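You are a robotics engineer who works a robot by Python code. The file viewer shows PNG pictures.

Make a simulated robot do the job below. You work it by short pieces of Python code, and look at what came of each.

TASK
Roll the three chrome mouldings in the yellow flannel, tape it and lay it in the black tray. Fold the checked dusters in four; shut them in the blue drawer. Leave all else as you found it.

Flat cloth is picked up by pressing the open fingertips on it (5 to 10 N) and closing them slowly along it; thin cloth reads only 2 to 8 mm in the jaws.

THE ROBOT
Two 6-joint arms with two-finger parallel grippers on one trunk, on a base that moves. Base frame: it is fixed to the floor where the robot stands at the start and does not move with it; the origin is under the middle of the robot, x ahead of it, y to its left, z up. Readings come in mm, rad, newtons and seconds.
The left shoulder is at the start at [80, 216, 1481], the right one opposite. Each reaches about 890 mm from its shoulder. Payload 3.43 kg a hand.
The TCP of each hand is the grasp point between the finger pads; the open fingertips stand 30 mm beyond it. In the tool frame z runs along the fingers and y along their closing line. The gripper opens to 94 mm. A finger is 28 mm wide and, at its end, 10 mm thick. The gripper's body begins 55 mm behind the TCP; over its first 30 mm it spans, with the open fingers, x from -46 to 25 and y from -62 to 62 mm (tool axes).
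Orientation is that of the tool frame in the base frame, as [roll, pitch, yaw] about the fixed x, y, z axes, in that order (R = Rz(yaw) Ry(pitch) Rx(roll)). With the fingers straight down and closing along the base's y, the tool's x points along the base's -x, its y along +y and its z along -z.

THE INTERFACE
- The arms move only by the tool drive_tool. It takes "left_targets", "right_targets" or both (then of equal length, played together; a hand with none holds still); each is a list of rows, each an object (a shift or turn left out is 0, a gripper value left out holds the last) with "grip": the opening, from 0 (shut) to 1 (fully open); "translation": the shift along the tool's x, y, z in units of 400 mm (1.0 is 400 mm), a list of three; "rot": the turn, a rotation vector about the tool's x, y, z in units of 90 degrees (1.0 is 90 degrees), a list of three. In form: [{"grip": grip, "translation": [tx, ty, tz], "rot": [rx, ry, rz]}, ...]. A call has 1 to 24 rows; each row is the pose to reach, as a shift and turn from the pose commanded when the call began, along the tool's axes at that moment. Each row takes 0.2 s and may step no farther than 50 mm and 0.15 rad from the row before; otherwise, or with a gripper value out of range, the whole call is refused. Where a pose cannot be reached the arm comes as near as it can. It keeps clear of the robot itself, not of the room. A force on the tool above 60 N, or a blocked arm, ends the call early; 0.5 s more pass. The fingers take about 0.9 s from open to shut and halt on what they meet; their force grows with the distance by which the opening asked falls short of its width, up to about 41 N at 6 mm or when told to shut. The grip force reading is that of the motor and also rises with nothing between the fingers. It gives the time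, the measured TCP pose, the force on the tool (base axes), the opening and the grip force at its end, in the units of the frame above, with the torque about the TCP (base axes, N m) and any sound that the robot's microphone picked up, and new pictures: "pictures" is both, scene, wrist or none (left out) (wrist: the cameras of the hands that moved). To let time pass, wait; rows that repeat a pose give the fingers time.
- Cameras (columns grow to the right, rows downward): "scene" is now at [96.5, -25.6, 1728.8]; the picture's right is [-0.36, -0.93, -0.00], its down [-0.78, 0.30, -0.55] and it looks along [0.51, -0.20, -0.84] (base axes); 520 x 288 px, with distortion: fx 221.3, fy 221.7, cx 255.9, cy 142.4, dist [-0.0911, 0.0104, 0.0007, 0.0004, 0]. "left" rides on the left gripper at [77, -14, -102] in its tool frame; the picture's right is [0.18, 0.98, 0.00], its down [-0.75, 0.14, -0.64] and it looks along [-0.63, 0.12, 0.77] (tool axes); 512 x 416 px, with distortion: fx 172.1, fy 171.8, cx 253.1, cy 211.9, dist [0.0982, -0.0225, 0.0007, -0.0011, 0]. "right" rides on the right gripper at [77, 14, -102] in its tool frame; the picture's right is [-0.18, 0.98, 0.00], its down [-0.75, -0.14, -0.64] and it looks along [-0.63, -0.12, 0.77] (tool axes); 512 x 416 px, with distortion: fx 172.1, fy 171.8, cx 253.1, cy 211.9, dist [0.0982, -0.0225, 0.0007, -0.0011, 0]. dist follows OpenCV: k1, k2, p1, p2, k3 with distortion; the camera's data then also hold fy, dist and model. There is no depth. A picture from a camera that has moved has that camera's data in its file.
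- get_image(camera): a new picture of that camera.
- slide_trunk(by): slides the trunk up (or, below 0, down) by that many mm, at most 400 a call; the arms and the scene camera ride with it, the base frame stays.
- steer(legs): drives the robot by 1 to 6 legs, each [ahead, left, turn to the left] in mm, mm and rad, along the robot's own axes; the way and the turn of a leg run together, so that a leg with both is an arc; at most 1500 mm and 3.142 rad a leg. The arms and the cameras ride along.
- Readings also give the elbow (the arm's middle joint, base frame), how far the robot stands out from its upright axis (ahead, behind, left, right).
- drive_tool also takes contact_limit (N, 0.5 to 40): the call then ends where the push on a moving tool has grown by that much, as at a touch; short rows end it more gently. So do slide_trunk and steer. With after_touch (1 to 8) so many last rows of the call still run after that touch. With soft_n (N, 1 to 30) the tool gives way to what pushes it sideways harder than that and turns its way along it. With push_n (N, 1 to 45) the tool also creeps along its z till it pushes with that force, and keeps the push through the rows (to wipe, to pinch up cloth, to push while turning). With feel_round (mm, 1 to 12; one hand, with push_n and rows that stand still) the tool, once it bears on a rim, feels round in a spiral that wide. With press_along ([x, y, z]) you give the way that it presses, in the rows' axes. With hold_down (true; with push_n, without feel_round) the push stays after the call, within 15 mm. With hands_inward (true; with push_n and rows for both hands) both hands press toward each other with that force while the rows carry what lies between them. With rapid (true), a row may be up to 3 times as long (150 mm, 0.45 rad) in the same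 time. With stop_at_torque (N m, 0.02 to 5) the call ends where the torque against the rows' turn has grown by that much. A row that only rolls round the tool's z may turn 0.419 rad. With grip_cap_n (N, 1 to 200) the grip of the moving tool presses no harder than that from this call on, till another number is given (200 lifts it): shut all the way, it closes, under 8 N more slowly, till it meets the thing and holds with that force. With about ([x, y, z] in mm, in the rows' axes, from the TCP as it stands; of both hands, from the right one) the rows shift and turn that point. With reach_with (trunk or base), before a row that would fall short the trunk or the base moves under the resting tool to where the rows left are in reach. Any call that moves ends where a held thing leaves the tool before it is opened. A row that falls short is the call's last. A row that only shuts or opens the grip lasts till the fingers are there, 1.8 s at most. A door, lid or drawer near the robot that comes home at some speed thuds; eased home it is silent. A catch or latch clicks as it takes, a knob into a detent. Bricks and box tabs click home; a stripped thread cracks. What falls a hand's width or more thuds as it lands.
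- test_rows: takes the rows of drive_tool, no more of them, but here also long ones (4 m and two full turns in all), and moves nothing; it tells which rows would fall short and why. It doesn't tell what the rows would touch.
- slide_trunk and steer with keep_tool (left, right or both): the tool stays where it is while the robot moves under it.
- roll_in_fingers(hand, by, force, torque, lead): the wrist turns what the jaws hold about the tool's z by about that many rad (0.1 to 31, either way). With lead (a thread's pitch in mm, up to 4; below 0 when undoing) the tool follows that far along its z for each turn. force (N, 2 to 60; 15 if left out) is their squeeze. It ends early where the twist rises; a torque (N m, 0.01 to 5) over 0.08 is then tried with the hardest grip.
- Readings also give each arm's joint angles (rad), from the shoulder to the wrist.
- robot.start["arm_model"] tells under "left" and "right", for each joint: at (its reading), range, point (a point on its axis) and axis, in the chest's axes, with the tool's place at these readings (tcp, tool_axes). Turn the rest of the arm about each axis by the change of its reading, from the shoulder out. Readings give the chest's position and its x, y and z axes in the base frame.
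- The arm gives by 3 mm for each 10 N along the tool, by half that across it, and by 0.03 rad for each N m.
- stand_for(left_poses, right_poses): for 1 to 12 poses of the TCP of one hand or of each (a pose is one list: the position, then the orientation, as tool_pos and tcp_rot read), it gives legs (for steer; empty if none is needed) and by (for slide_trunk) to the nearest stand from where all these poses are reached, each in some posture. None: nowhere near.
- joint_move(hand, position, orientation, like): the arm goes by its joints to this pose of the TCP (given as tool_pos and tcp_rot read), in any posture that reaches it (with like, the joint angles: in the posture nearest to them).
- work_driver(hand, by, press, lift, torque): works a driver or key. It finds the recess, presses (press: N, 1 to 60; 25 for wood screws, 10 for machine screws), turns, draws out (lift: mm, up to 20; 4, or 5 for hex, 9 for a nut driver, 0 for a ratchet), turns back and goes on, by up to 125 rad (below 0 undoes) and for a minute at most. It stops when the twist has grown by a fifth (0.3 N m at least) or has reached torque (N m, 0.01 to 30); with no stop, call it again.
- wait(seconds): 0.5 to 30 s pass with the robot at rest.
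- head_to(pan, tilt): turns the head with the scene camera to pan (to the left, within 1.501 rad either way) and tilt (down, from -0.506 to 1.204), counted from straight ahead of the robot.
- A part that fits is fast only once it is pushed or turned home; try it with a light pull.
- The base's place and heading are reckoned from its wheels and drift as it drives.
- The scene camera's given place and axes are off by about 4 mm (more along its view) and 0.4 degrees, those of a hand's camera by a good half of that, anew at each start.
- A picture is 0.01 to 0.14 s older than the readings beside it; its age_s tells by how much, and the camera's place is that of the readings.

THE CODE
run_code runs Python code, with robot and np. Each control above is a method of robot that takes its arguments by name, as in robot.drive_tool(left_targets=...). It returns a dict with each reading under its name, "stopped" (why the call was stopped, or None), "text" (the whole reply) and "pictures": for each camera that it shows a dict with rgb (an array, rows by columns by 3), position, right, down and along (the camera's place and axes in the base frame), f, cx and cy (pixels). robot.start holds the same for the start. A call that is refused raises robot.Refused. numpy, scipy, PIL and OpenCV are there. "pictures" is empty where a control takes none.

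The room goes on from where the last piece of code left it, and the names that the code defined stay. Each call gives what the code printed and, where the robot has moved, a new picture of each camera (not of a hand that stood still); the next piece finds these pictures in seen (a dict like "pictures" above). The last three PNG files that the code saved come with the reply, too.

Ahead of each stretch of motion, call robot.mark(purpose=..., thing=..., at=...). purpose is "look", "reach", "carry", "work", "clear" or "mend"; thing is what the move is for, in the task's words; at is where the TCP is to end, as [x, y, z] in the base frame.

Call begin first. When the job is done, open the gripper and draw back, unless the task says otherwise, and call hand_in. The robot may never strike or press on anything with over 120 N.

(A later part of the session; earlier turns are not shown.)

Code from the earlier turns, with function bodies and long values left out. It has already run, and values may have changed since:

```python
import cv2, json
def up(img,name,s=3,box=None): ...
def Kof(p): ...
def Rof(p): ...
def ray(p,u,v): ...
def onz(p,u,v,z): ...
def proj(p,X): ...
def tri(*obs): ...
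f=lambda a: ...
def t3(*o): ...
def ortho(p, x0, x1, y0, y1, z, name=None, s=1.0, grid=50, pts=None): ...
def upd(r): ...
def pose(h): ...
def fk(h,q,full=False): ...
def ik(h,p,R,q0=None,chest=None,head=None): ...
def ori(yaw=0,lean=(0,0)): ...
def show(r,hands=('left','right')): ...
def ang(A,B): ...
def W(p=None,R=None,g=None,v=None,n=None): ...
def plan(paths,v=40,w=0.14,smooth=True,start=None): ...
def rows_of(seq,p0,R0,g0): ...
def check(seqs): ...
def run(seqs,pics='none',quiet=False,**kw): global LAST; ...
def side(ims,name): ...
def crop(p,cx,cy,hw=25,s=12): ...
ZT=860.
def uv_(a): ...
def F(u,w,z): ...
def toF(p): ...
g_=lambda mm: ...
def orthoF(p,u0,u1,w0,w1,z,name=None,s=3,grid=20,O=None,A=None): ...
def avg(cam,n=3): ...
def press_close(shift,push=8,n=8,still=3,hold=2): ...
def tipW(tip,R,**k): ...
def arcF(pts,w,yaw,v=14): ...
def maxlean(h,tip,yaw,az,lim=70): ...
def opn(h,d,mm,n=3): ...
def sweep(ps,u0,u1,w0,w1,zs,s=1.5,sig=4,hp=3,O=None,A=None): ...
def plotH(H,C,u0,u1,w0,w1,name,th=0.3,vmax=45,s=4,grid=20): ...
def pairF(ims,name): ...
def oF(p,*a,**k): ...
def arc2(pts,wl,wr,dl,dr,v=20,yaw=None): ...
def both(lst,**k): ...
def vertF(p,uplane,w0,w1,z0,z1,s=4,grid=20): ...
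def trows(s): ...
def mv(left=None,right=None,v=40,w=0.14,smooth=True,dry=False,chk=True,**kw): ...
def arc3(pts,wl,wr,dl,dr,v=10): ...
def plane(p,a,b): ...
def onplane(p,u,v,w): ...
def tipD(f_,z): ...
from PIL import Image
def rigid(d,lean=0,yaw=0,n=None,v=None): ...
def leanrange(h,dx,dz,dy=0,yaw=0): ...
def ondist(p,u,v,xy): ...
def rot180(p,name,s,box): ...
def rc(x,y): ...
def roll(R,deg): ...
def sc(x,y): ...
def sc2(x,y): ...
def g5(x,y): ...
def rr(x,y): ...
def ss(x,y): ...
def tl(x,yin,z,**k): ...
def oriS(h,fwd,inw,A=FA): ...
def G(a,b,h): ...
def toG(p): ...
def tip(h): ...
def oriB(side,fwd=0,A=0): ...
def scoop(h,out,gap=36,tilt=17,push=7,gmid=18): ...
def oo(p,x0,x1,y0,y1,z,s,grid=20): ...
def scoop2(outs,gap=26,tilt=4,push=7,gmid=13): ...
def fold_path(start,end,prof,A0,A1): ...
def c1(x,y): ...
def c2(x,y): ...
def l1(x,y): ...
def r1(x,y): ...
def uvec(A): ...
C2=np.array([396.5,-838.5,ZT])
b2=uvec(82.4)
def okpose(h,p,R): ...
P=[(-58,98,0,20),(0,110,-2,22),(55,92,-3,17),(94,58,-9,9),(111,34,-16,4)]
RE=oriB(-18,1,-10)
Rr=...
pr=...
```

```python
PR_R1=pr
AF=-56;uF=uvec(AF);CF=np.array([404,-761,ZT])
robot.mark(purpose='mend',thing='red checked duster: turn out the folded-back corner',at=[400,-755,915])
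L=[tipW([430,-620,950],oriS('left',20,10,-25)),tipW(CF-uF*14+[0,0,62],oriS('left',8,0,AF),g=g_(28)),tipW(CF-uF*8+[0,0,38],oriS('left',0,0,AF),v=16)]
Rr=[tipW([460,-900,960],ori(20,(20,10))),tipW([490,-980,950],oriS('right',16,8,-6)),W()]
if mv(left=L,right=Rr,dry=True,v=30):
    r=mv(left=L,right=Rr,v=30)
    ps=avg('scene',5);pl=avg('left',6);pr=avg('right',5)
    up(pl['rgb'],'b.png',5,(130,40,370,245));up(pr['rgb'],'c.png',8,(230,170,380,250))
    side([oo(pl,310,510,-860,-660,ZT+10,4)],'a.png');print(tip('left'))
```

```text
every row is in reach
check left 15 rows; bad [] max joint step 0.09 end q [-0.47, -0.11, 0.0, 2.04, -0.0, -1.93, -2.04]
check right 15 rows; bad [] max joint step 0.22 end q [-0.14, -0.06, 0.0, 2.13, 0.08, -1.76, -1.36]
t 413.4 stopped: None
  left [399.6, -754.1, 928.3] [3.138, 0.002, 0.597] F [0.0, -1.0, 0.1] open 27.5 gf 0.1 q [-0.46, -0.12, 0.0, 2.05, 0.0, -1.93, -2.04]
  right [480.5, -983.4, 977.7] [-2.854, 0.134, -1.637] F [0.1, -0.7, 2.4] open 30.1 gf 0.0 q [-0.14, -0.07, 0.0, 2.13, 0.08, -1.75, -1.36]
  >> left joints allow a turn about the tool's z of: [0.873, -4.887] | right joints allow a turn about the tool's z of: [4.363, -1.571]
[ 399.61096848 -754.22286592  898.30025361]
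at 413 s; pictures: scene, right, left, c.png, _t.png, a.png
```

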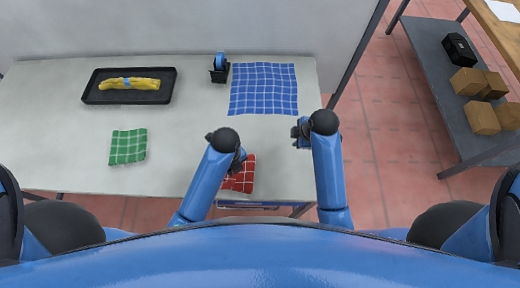

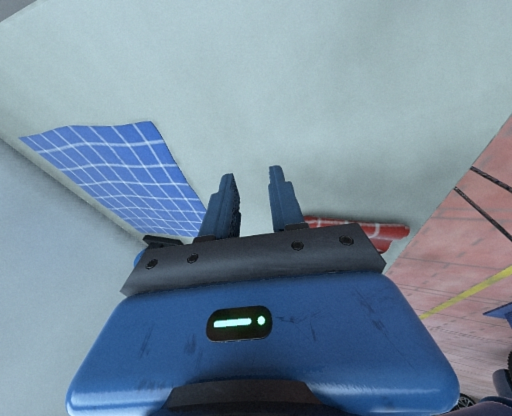

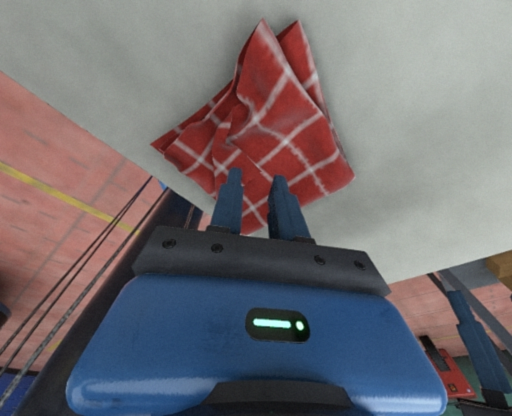

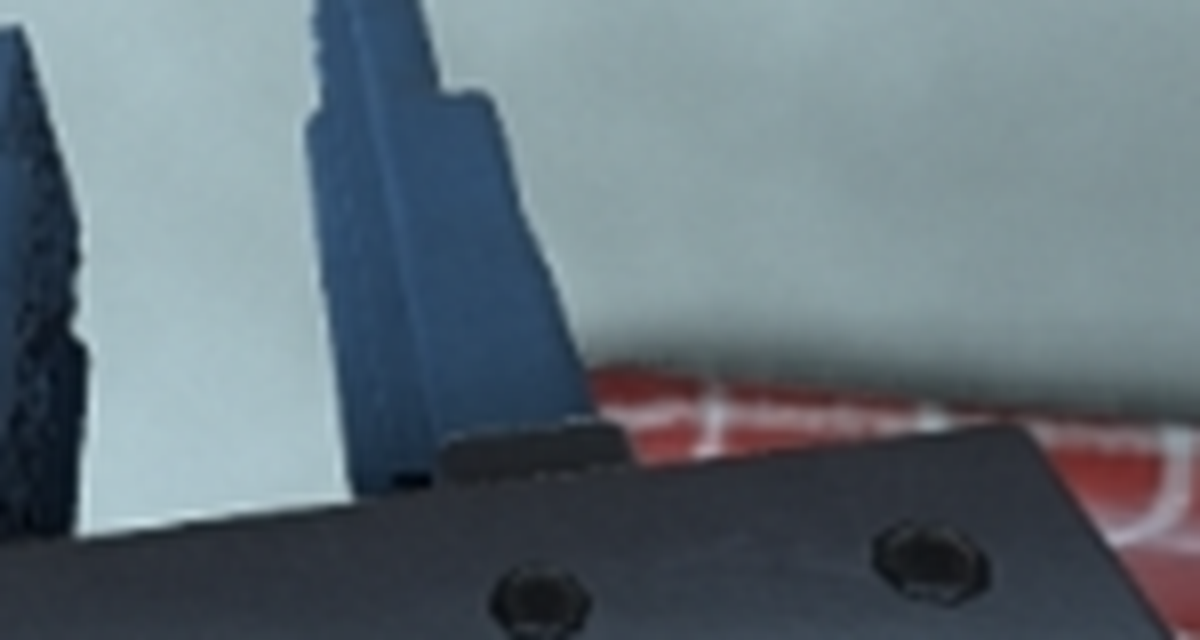

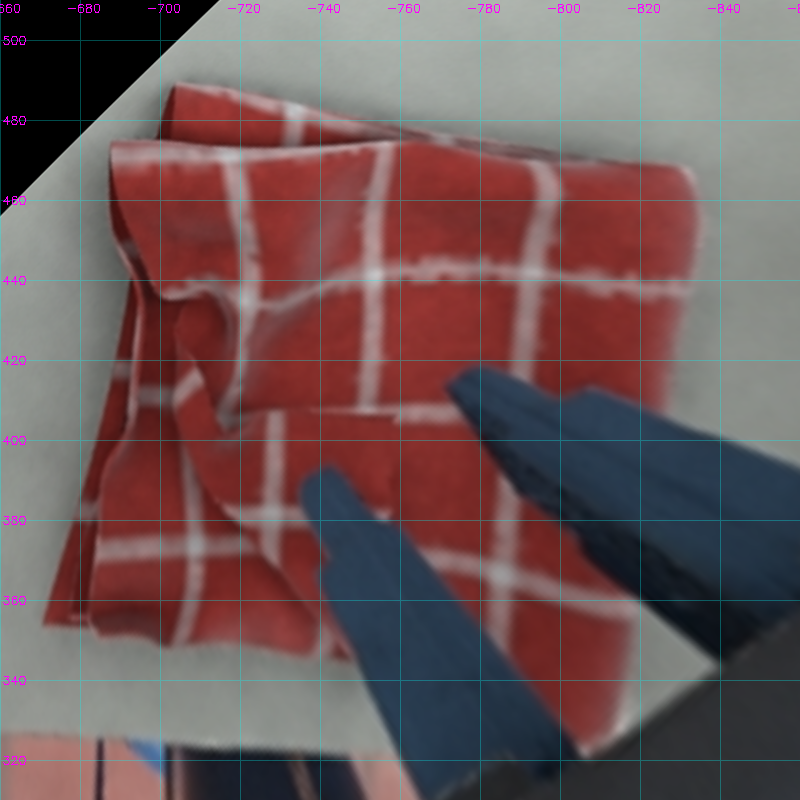

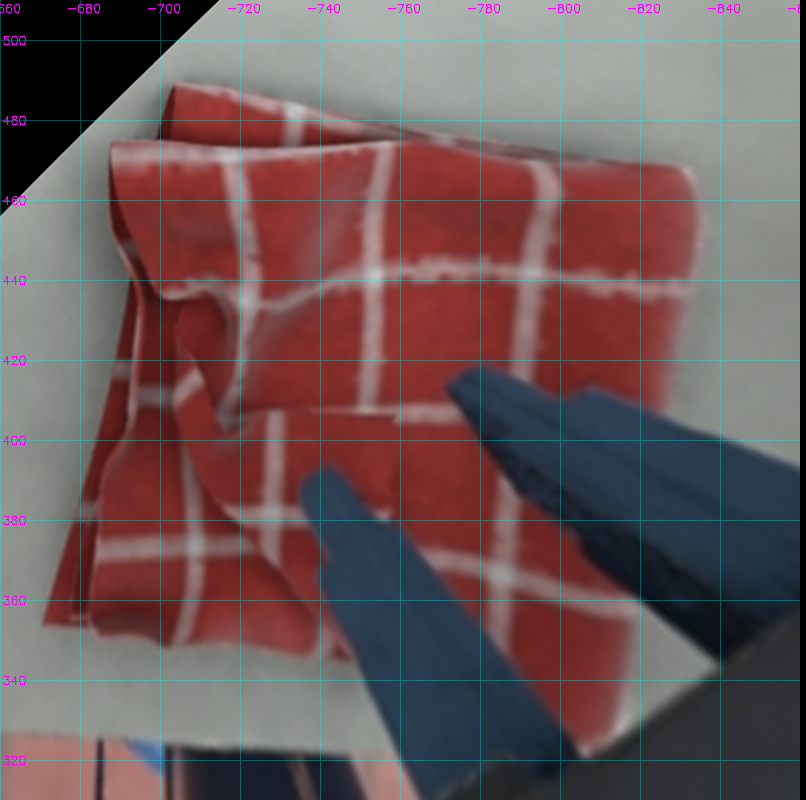

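```python
RF=oriS('left',0,0,AF);CF=np.array([405.5,-759.5,ZT])
r=mv(left=[tipW(CF-uF*10+[0,0,14],RF,v=12),tipW(CF-uF*10+[0,0,6.5],RF,n=2),W(n=1)],smooth=False)
pl=avg('left',3);im1=np.array(Image.fromarray(pl['rgb'][70:245,160:350]).resize((855,788),Image.LANCZOS));print(tip('left'))
p,R=pose('left')
r=mv(left=[W(p-uF*11,g=0,n=7),W(n=2)],smooth=False)
pl=avg('left',3);print(tip('left'))
side([im1,np.array(Image.fromarray(pl['rgb'][70:245,160:350]).resize((855,788),Image.LANCZOS))],'b.png')
```

```text
t 414.8 stopped: None
  left [399.6, -751.7, 896.4] [-3.14, -0.004, 0.595] F [0.8, 0.6, 1.2] open 27.5 gf 0.1 q [-0.46, -0.13, 0.0, 1.96, -0.0, -1.83, -2.04]
  >> left joints allow a turn about the tool's z of: [0.873, -5.061]
[ 399.67259655 -751.59317062  866.40027805]
t 416.7 stopped: None
  left [394.2, -742.9, 896.9] [-3.14, -0.002, 0.586] F [0.8, 0.5, -0.2] open 0.0 gf 31.9 q [-0.44, -0.16, 0.0, 1.99, -0.0, -1.83, -2.07]
  >> left joints allow a turn about the tool's z of: [0.873, -5.061]
[ 394.22356579 -742.82701008  866.90009805]
at 417 s; pictures: scene, left, b.png
```

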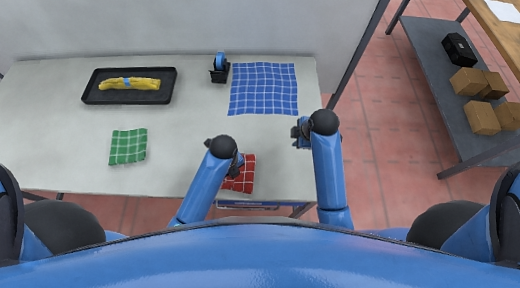

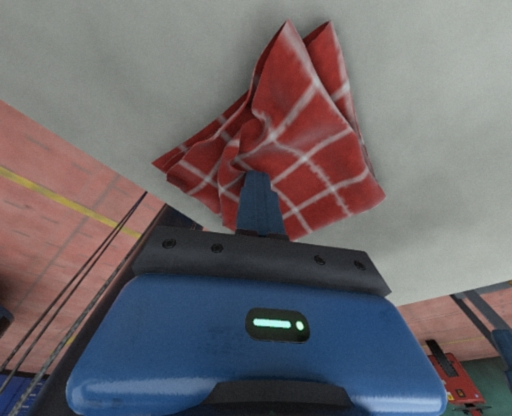

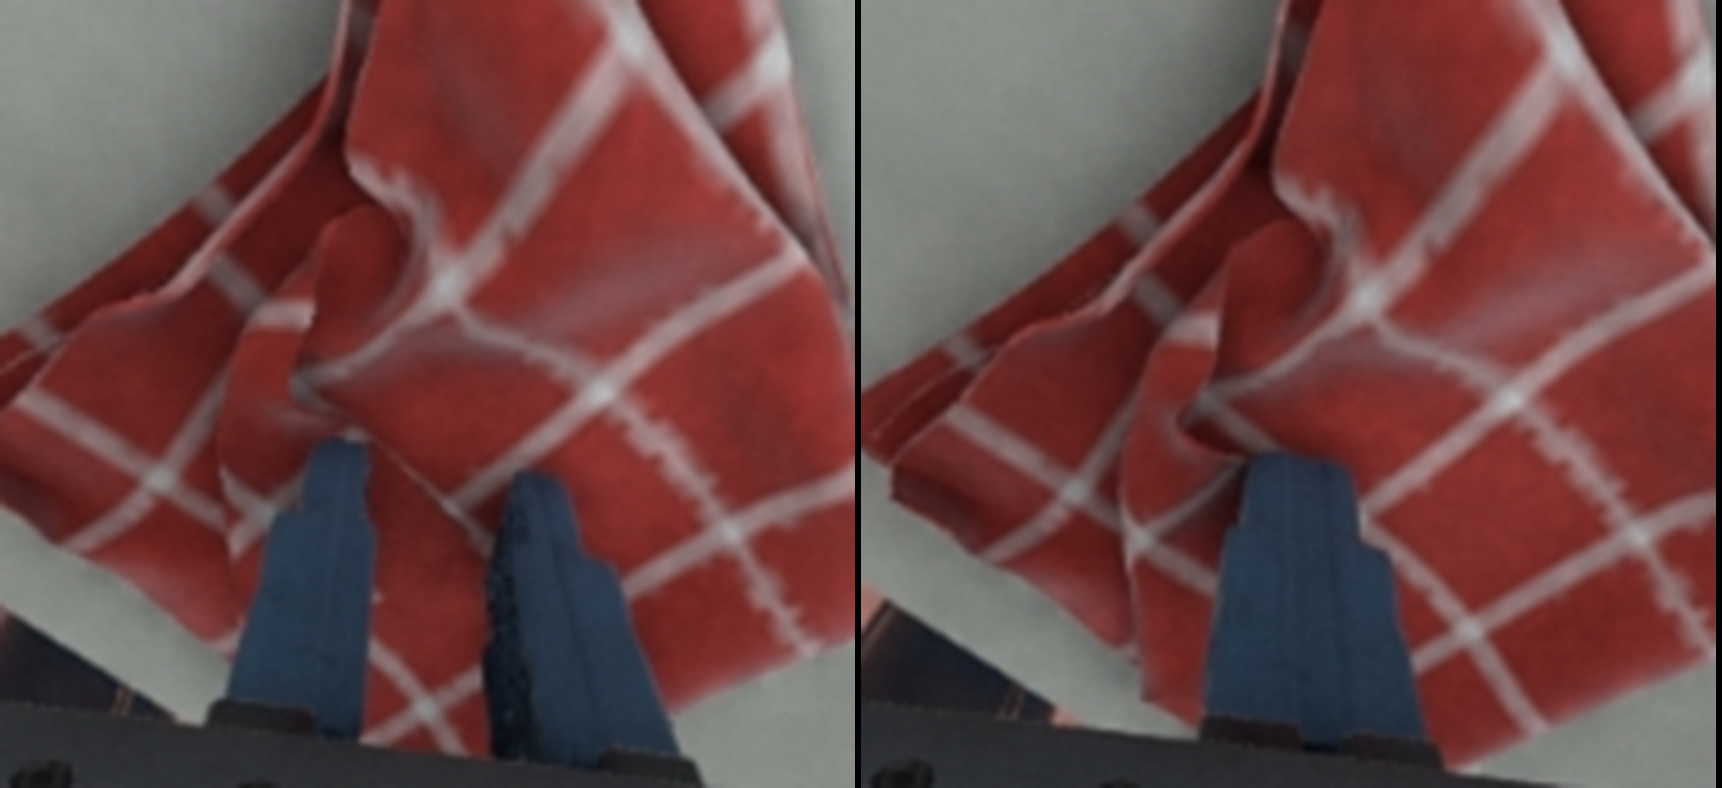

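```python
t0=tip('left')
r=mv(left=[tipW(t0-uF*42+[0,0,-0.5],RF,v=8)],smooth=False,contact_limit=8)
pl=avg('left',4);print(tip('left'));up(pl['rgb'],'b.png',5,(150,40,420,245))
```

```text
t 418.8 stopped: None
  left [370.2, -707.7, 896.3] [-3.142, -0.002, 0.595] F [0.8, -0.6, 0.5] open 0.0 gf 31.7 q [-0.36, -0.26, 0.0, 2.08, -0.0, -1.82, -2.14]
  >> left joints allow a turn about the tool's z of: [0.873, -5.061]
[ 370.25653851 -707.6764898   866.30006249]
at 419 s; pictures: scene, left, b.png
```

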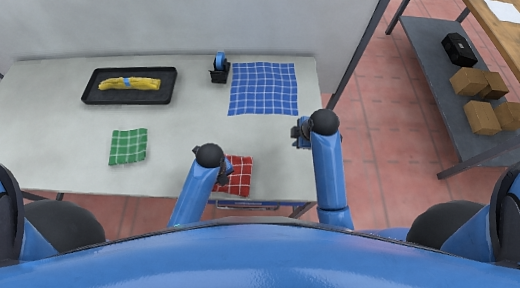

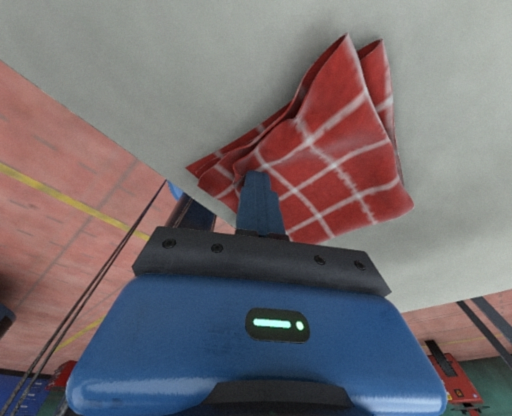

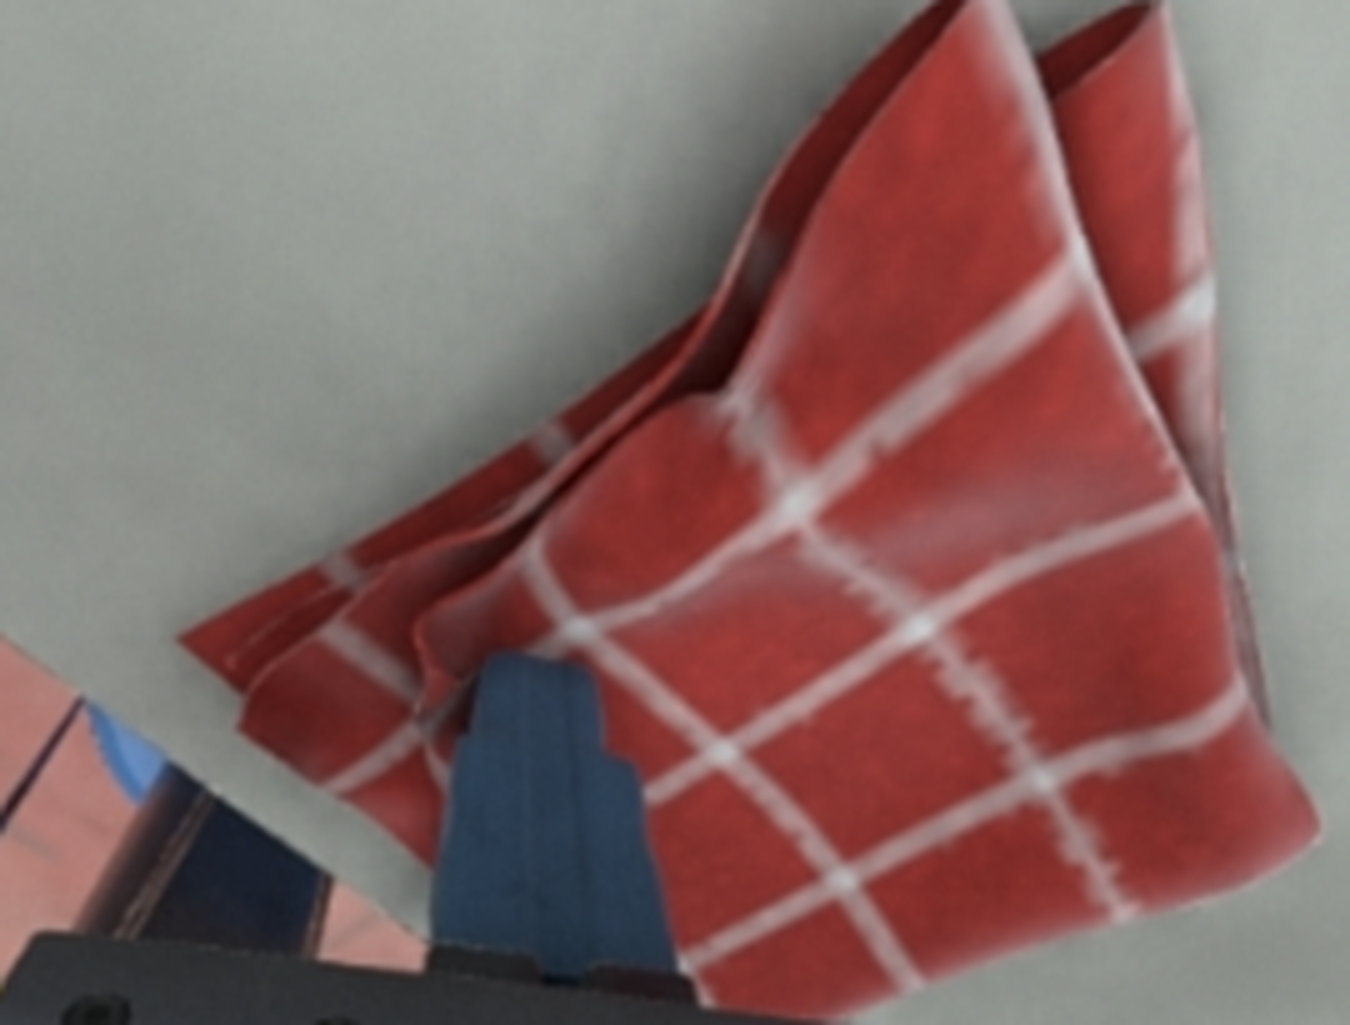

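```python
t0=tip('left')
r=mv(left=[tipW(t0-uF*44+[0,0,0.5],RF,v=9),tipW(t0-uF*50+[0,0,25],RF,n=2),tipW(t0-uF*30+[25,10,75],oriS('left',8,4,-40),g=g_(28),n=3)])
pl=avg('left',5);ps=avg('scene',5);print(tip('left'));up(pl['rgb'],'b.png',5,(200,60,430,245))
side([oo(pl,310,510,-860,-660,ZT+10,3.5),oo(ps,310,510,-860,-660,ZT+10,3.5)],'a.png')
```

```text
t 421.3 stopped: None
  left [377.4, -668.5, 971.1] [3.004, 0.075, 0.862] F [-0.2, -0.3, 0.3] open 28.2 gf 0.0 q [-0.1, -0.28, 0.0, 2.32, 0.15, -1.96, -2.07]
  >> left joints allow a turn about the tool's z of: [0.873, -5.061]
[ 379.07433921 -672.86873612  941.46706675]
at 421 s; pictures: scene, left, b.png, _t.png, a.png
```

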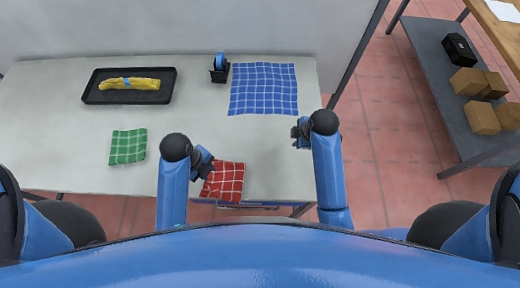

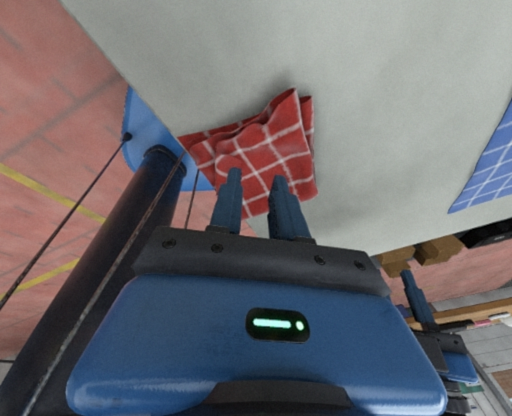

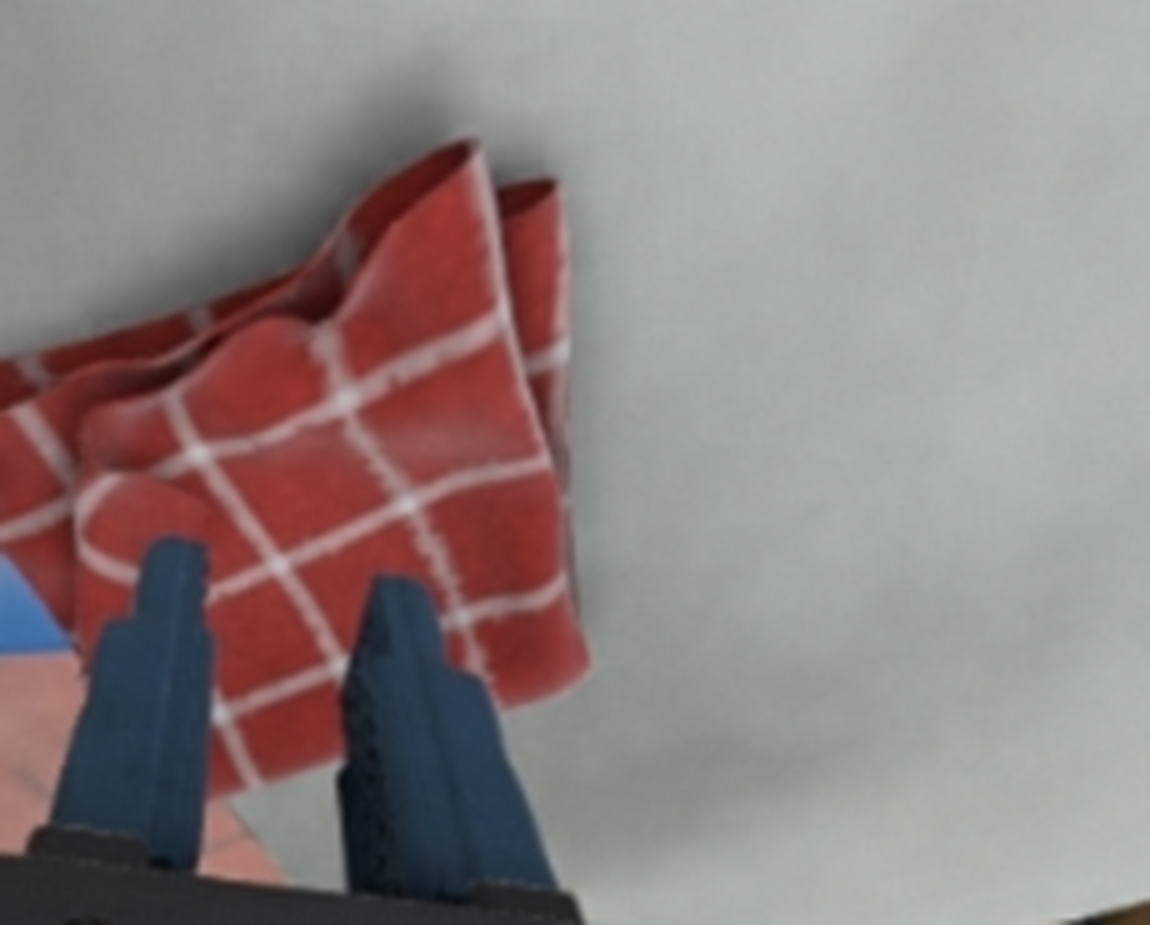

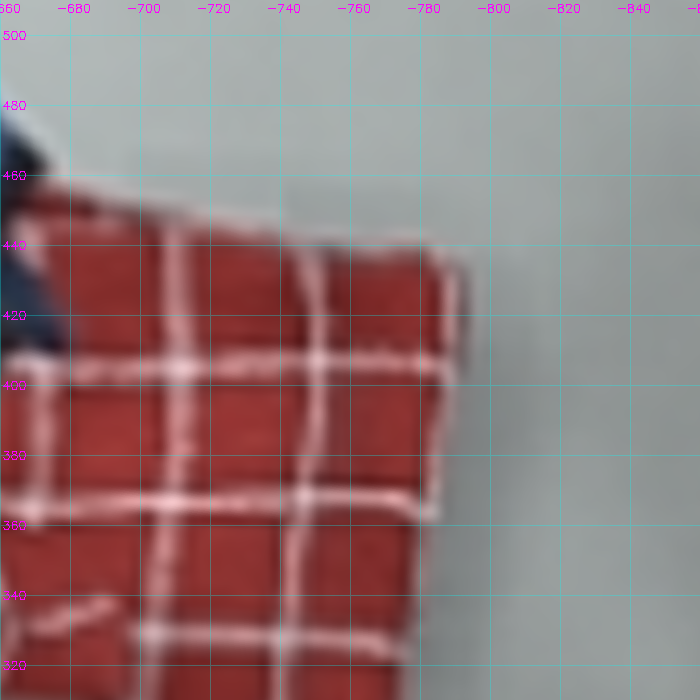

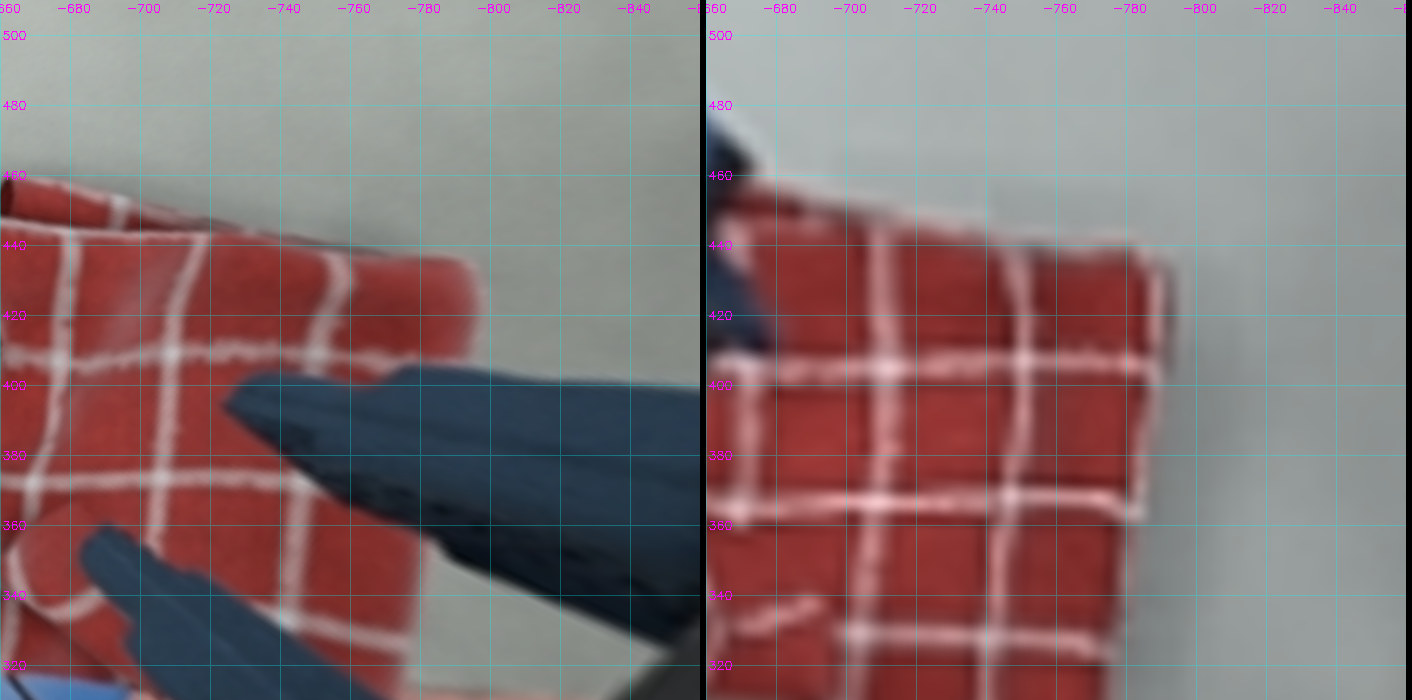

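```python
ps=avg('scene',4)
Image.fromarray(ps['rgb']).resize((1560,864),Image.LANCZOS).save('s.png')
```

```text
at 421 s; pictures: s.png
```

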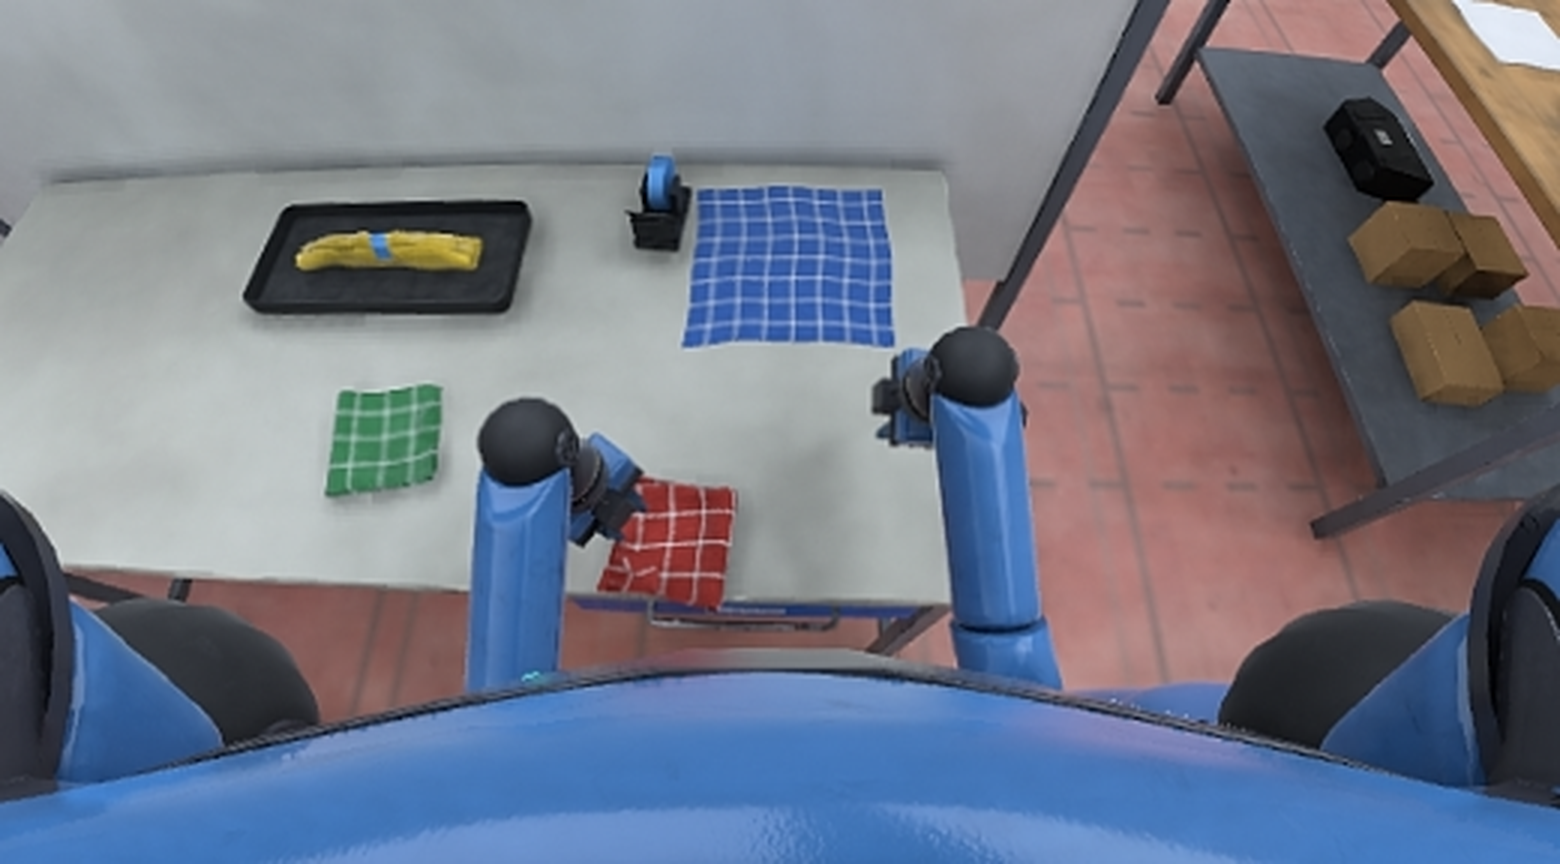

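```python
pl=avg('left',6);pr=avg('right',6)
a=oo(pl,270,490,-820,-590,868,4,20);b=oo(ps,270,490,-820,-590,868,4,20)
Image.fromarray(np.hstack([a,b])).save('o.png')
Image.fromarray(pl['rgb']).resize((1536,1248),Image.LANCZOS).save('l.png')
print(pl['position'])
```

```text
[ 412.13216977 -583.61253873 1063.74564625]
at 421 s; pictures: _t.png, o.png, l.png
```

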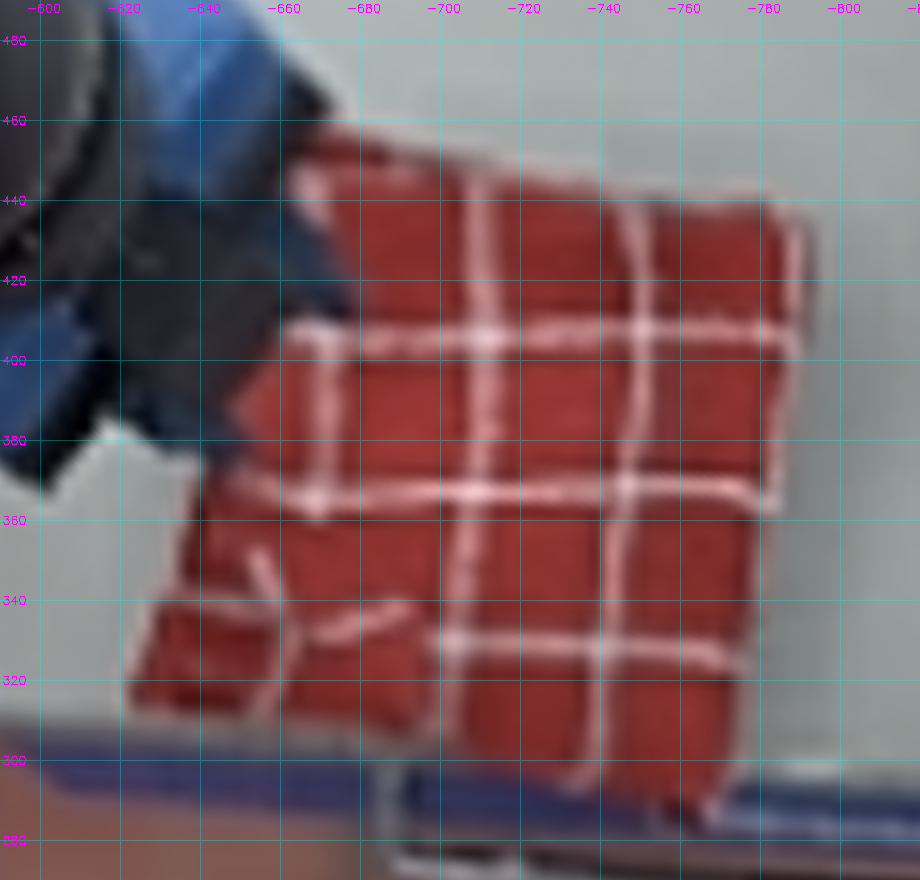

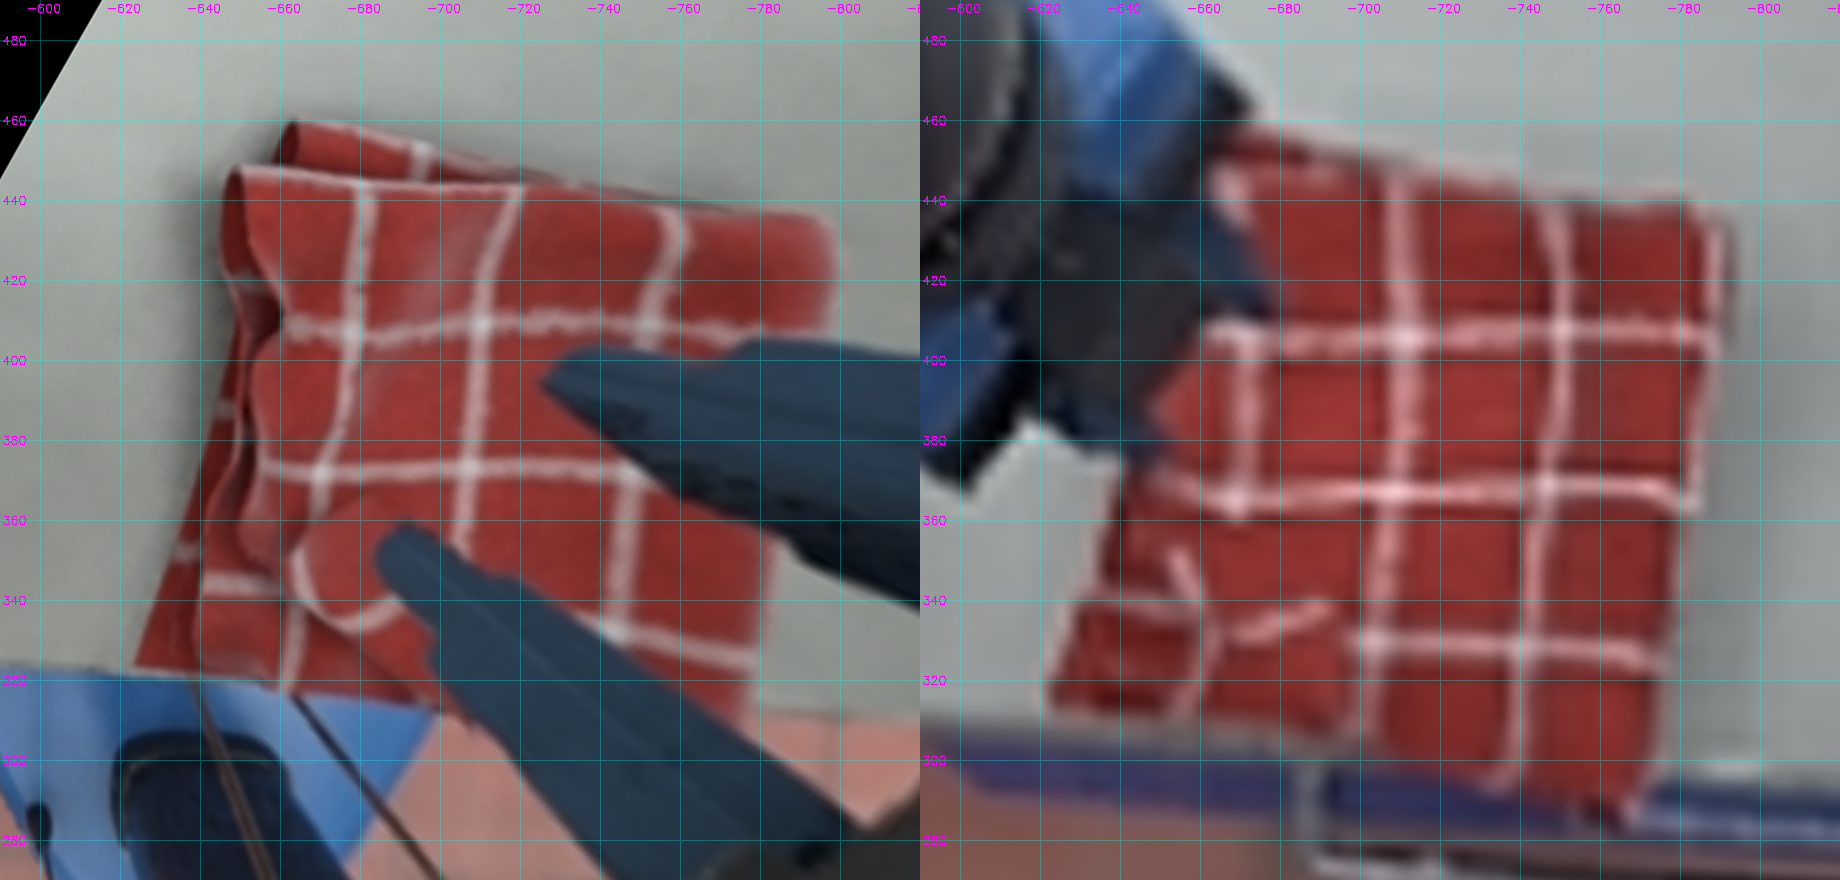

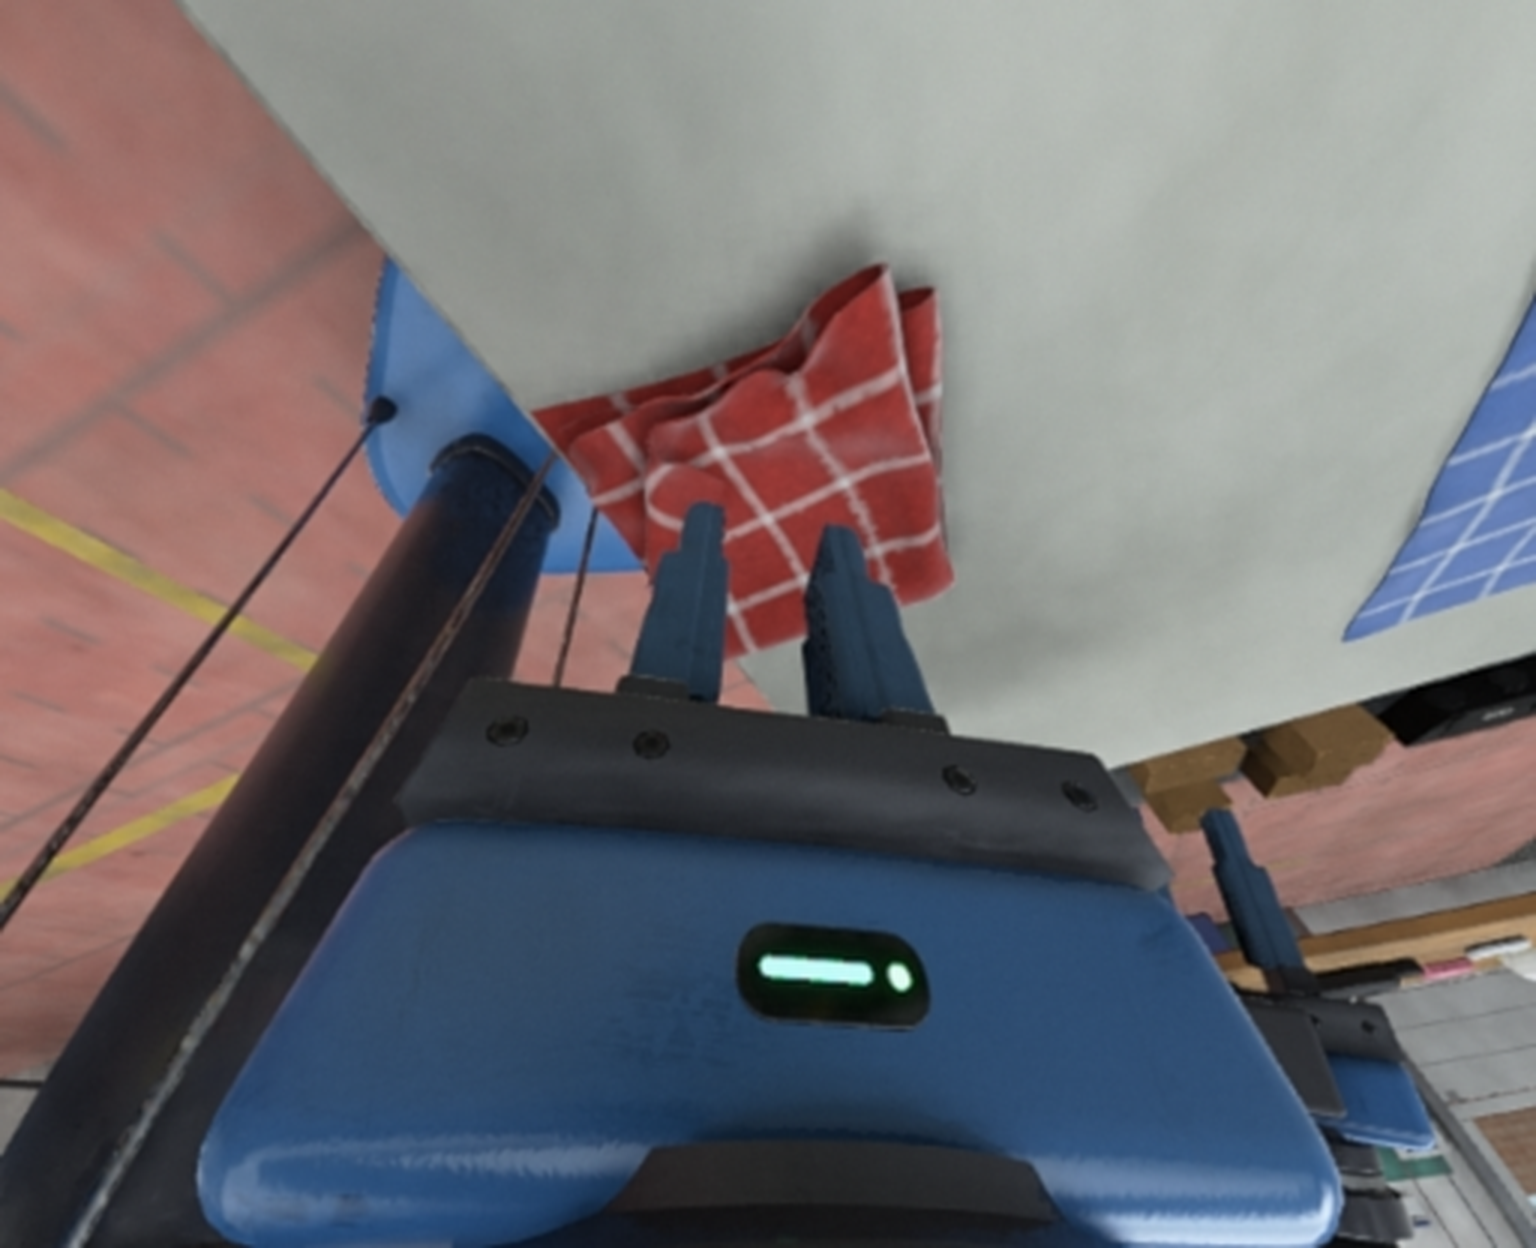

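```python
pl=avg('left',12)
im=pl['rgb'][110:220,170:290].astype(np.float32)
im=cv2.resize(im,None,fx=10,fy=10,interpolation=cv2.INTER_CUBIC)
r=im[...,0]; g=cv2.GaussianBlur(im,(0,0),25)
im2=np.clip((im-g)*2.5+g*1.1,0,255).astype(np.uint8)
Image.fromarray(im2).save('z.png')
pr=avg('right',8)
Image.fromarray(pr['rgb']).resize((1536,1248),Image.LANCZOS).save('r.png')
```

```text
at 421 s; pictures: z.png, r.png
```

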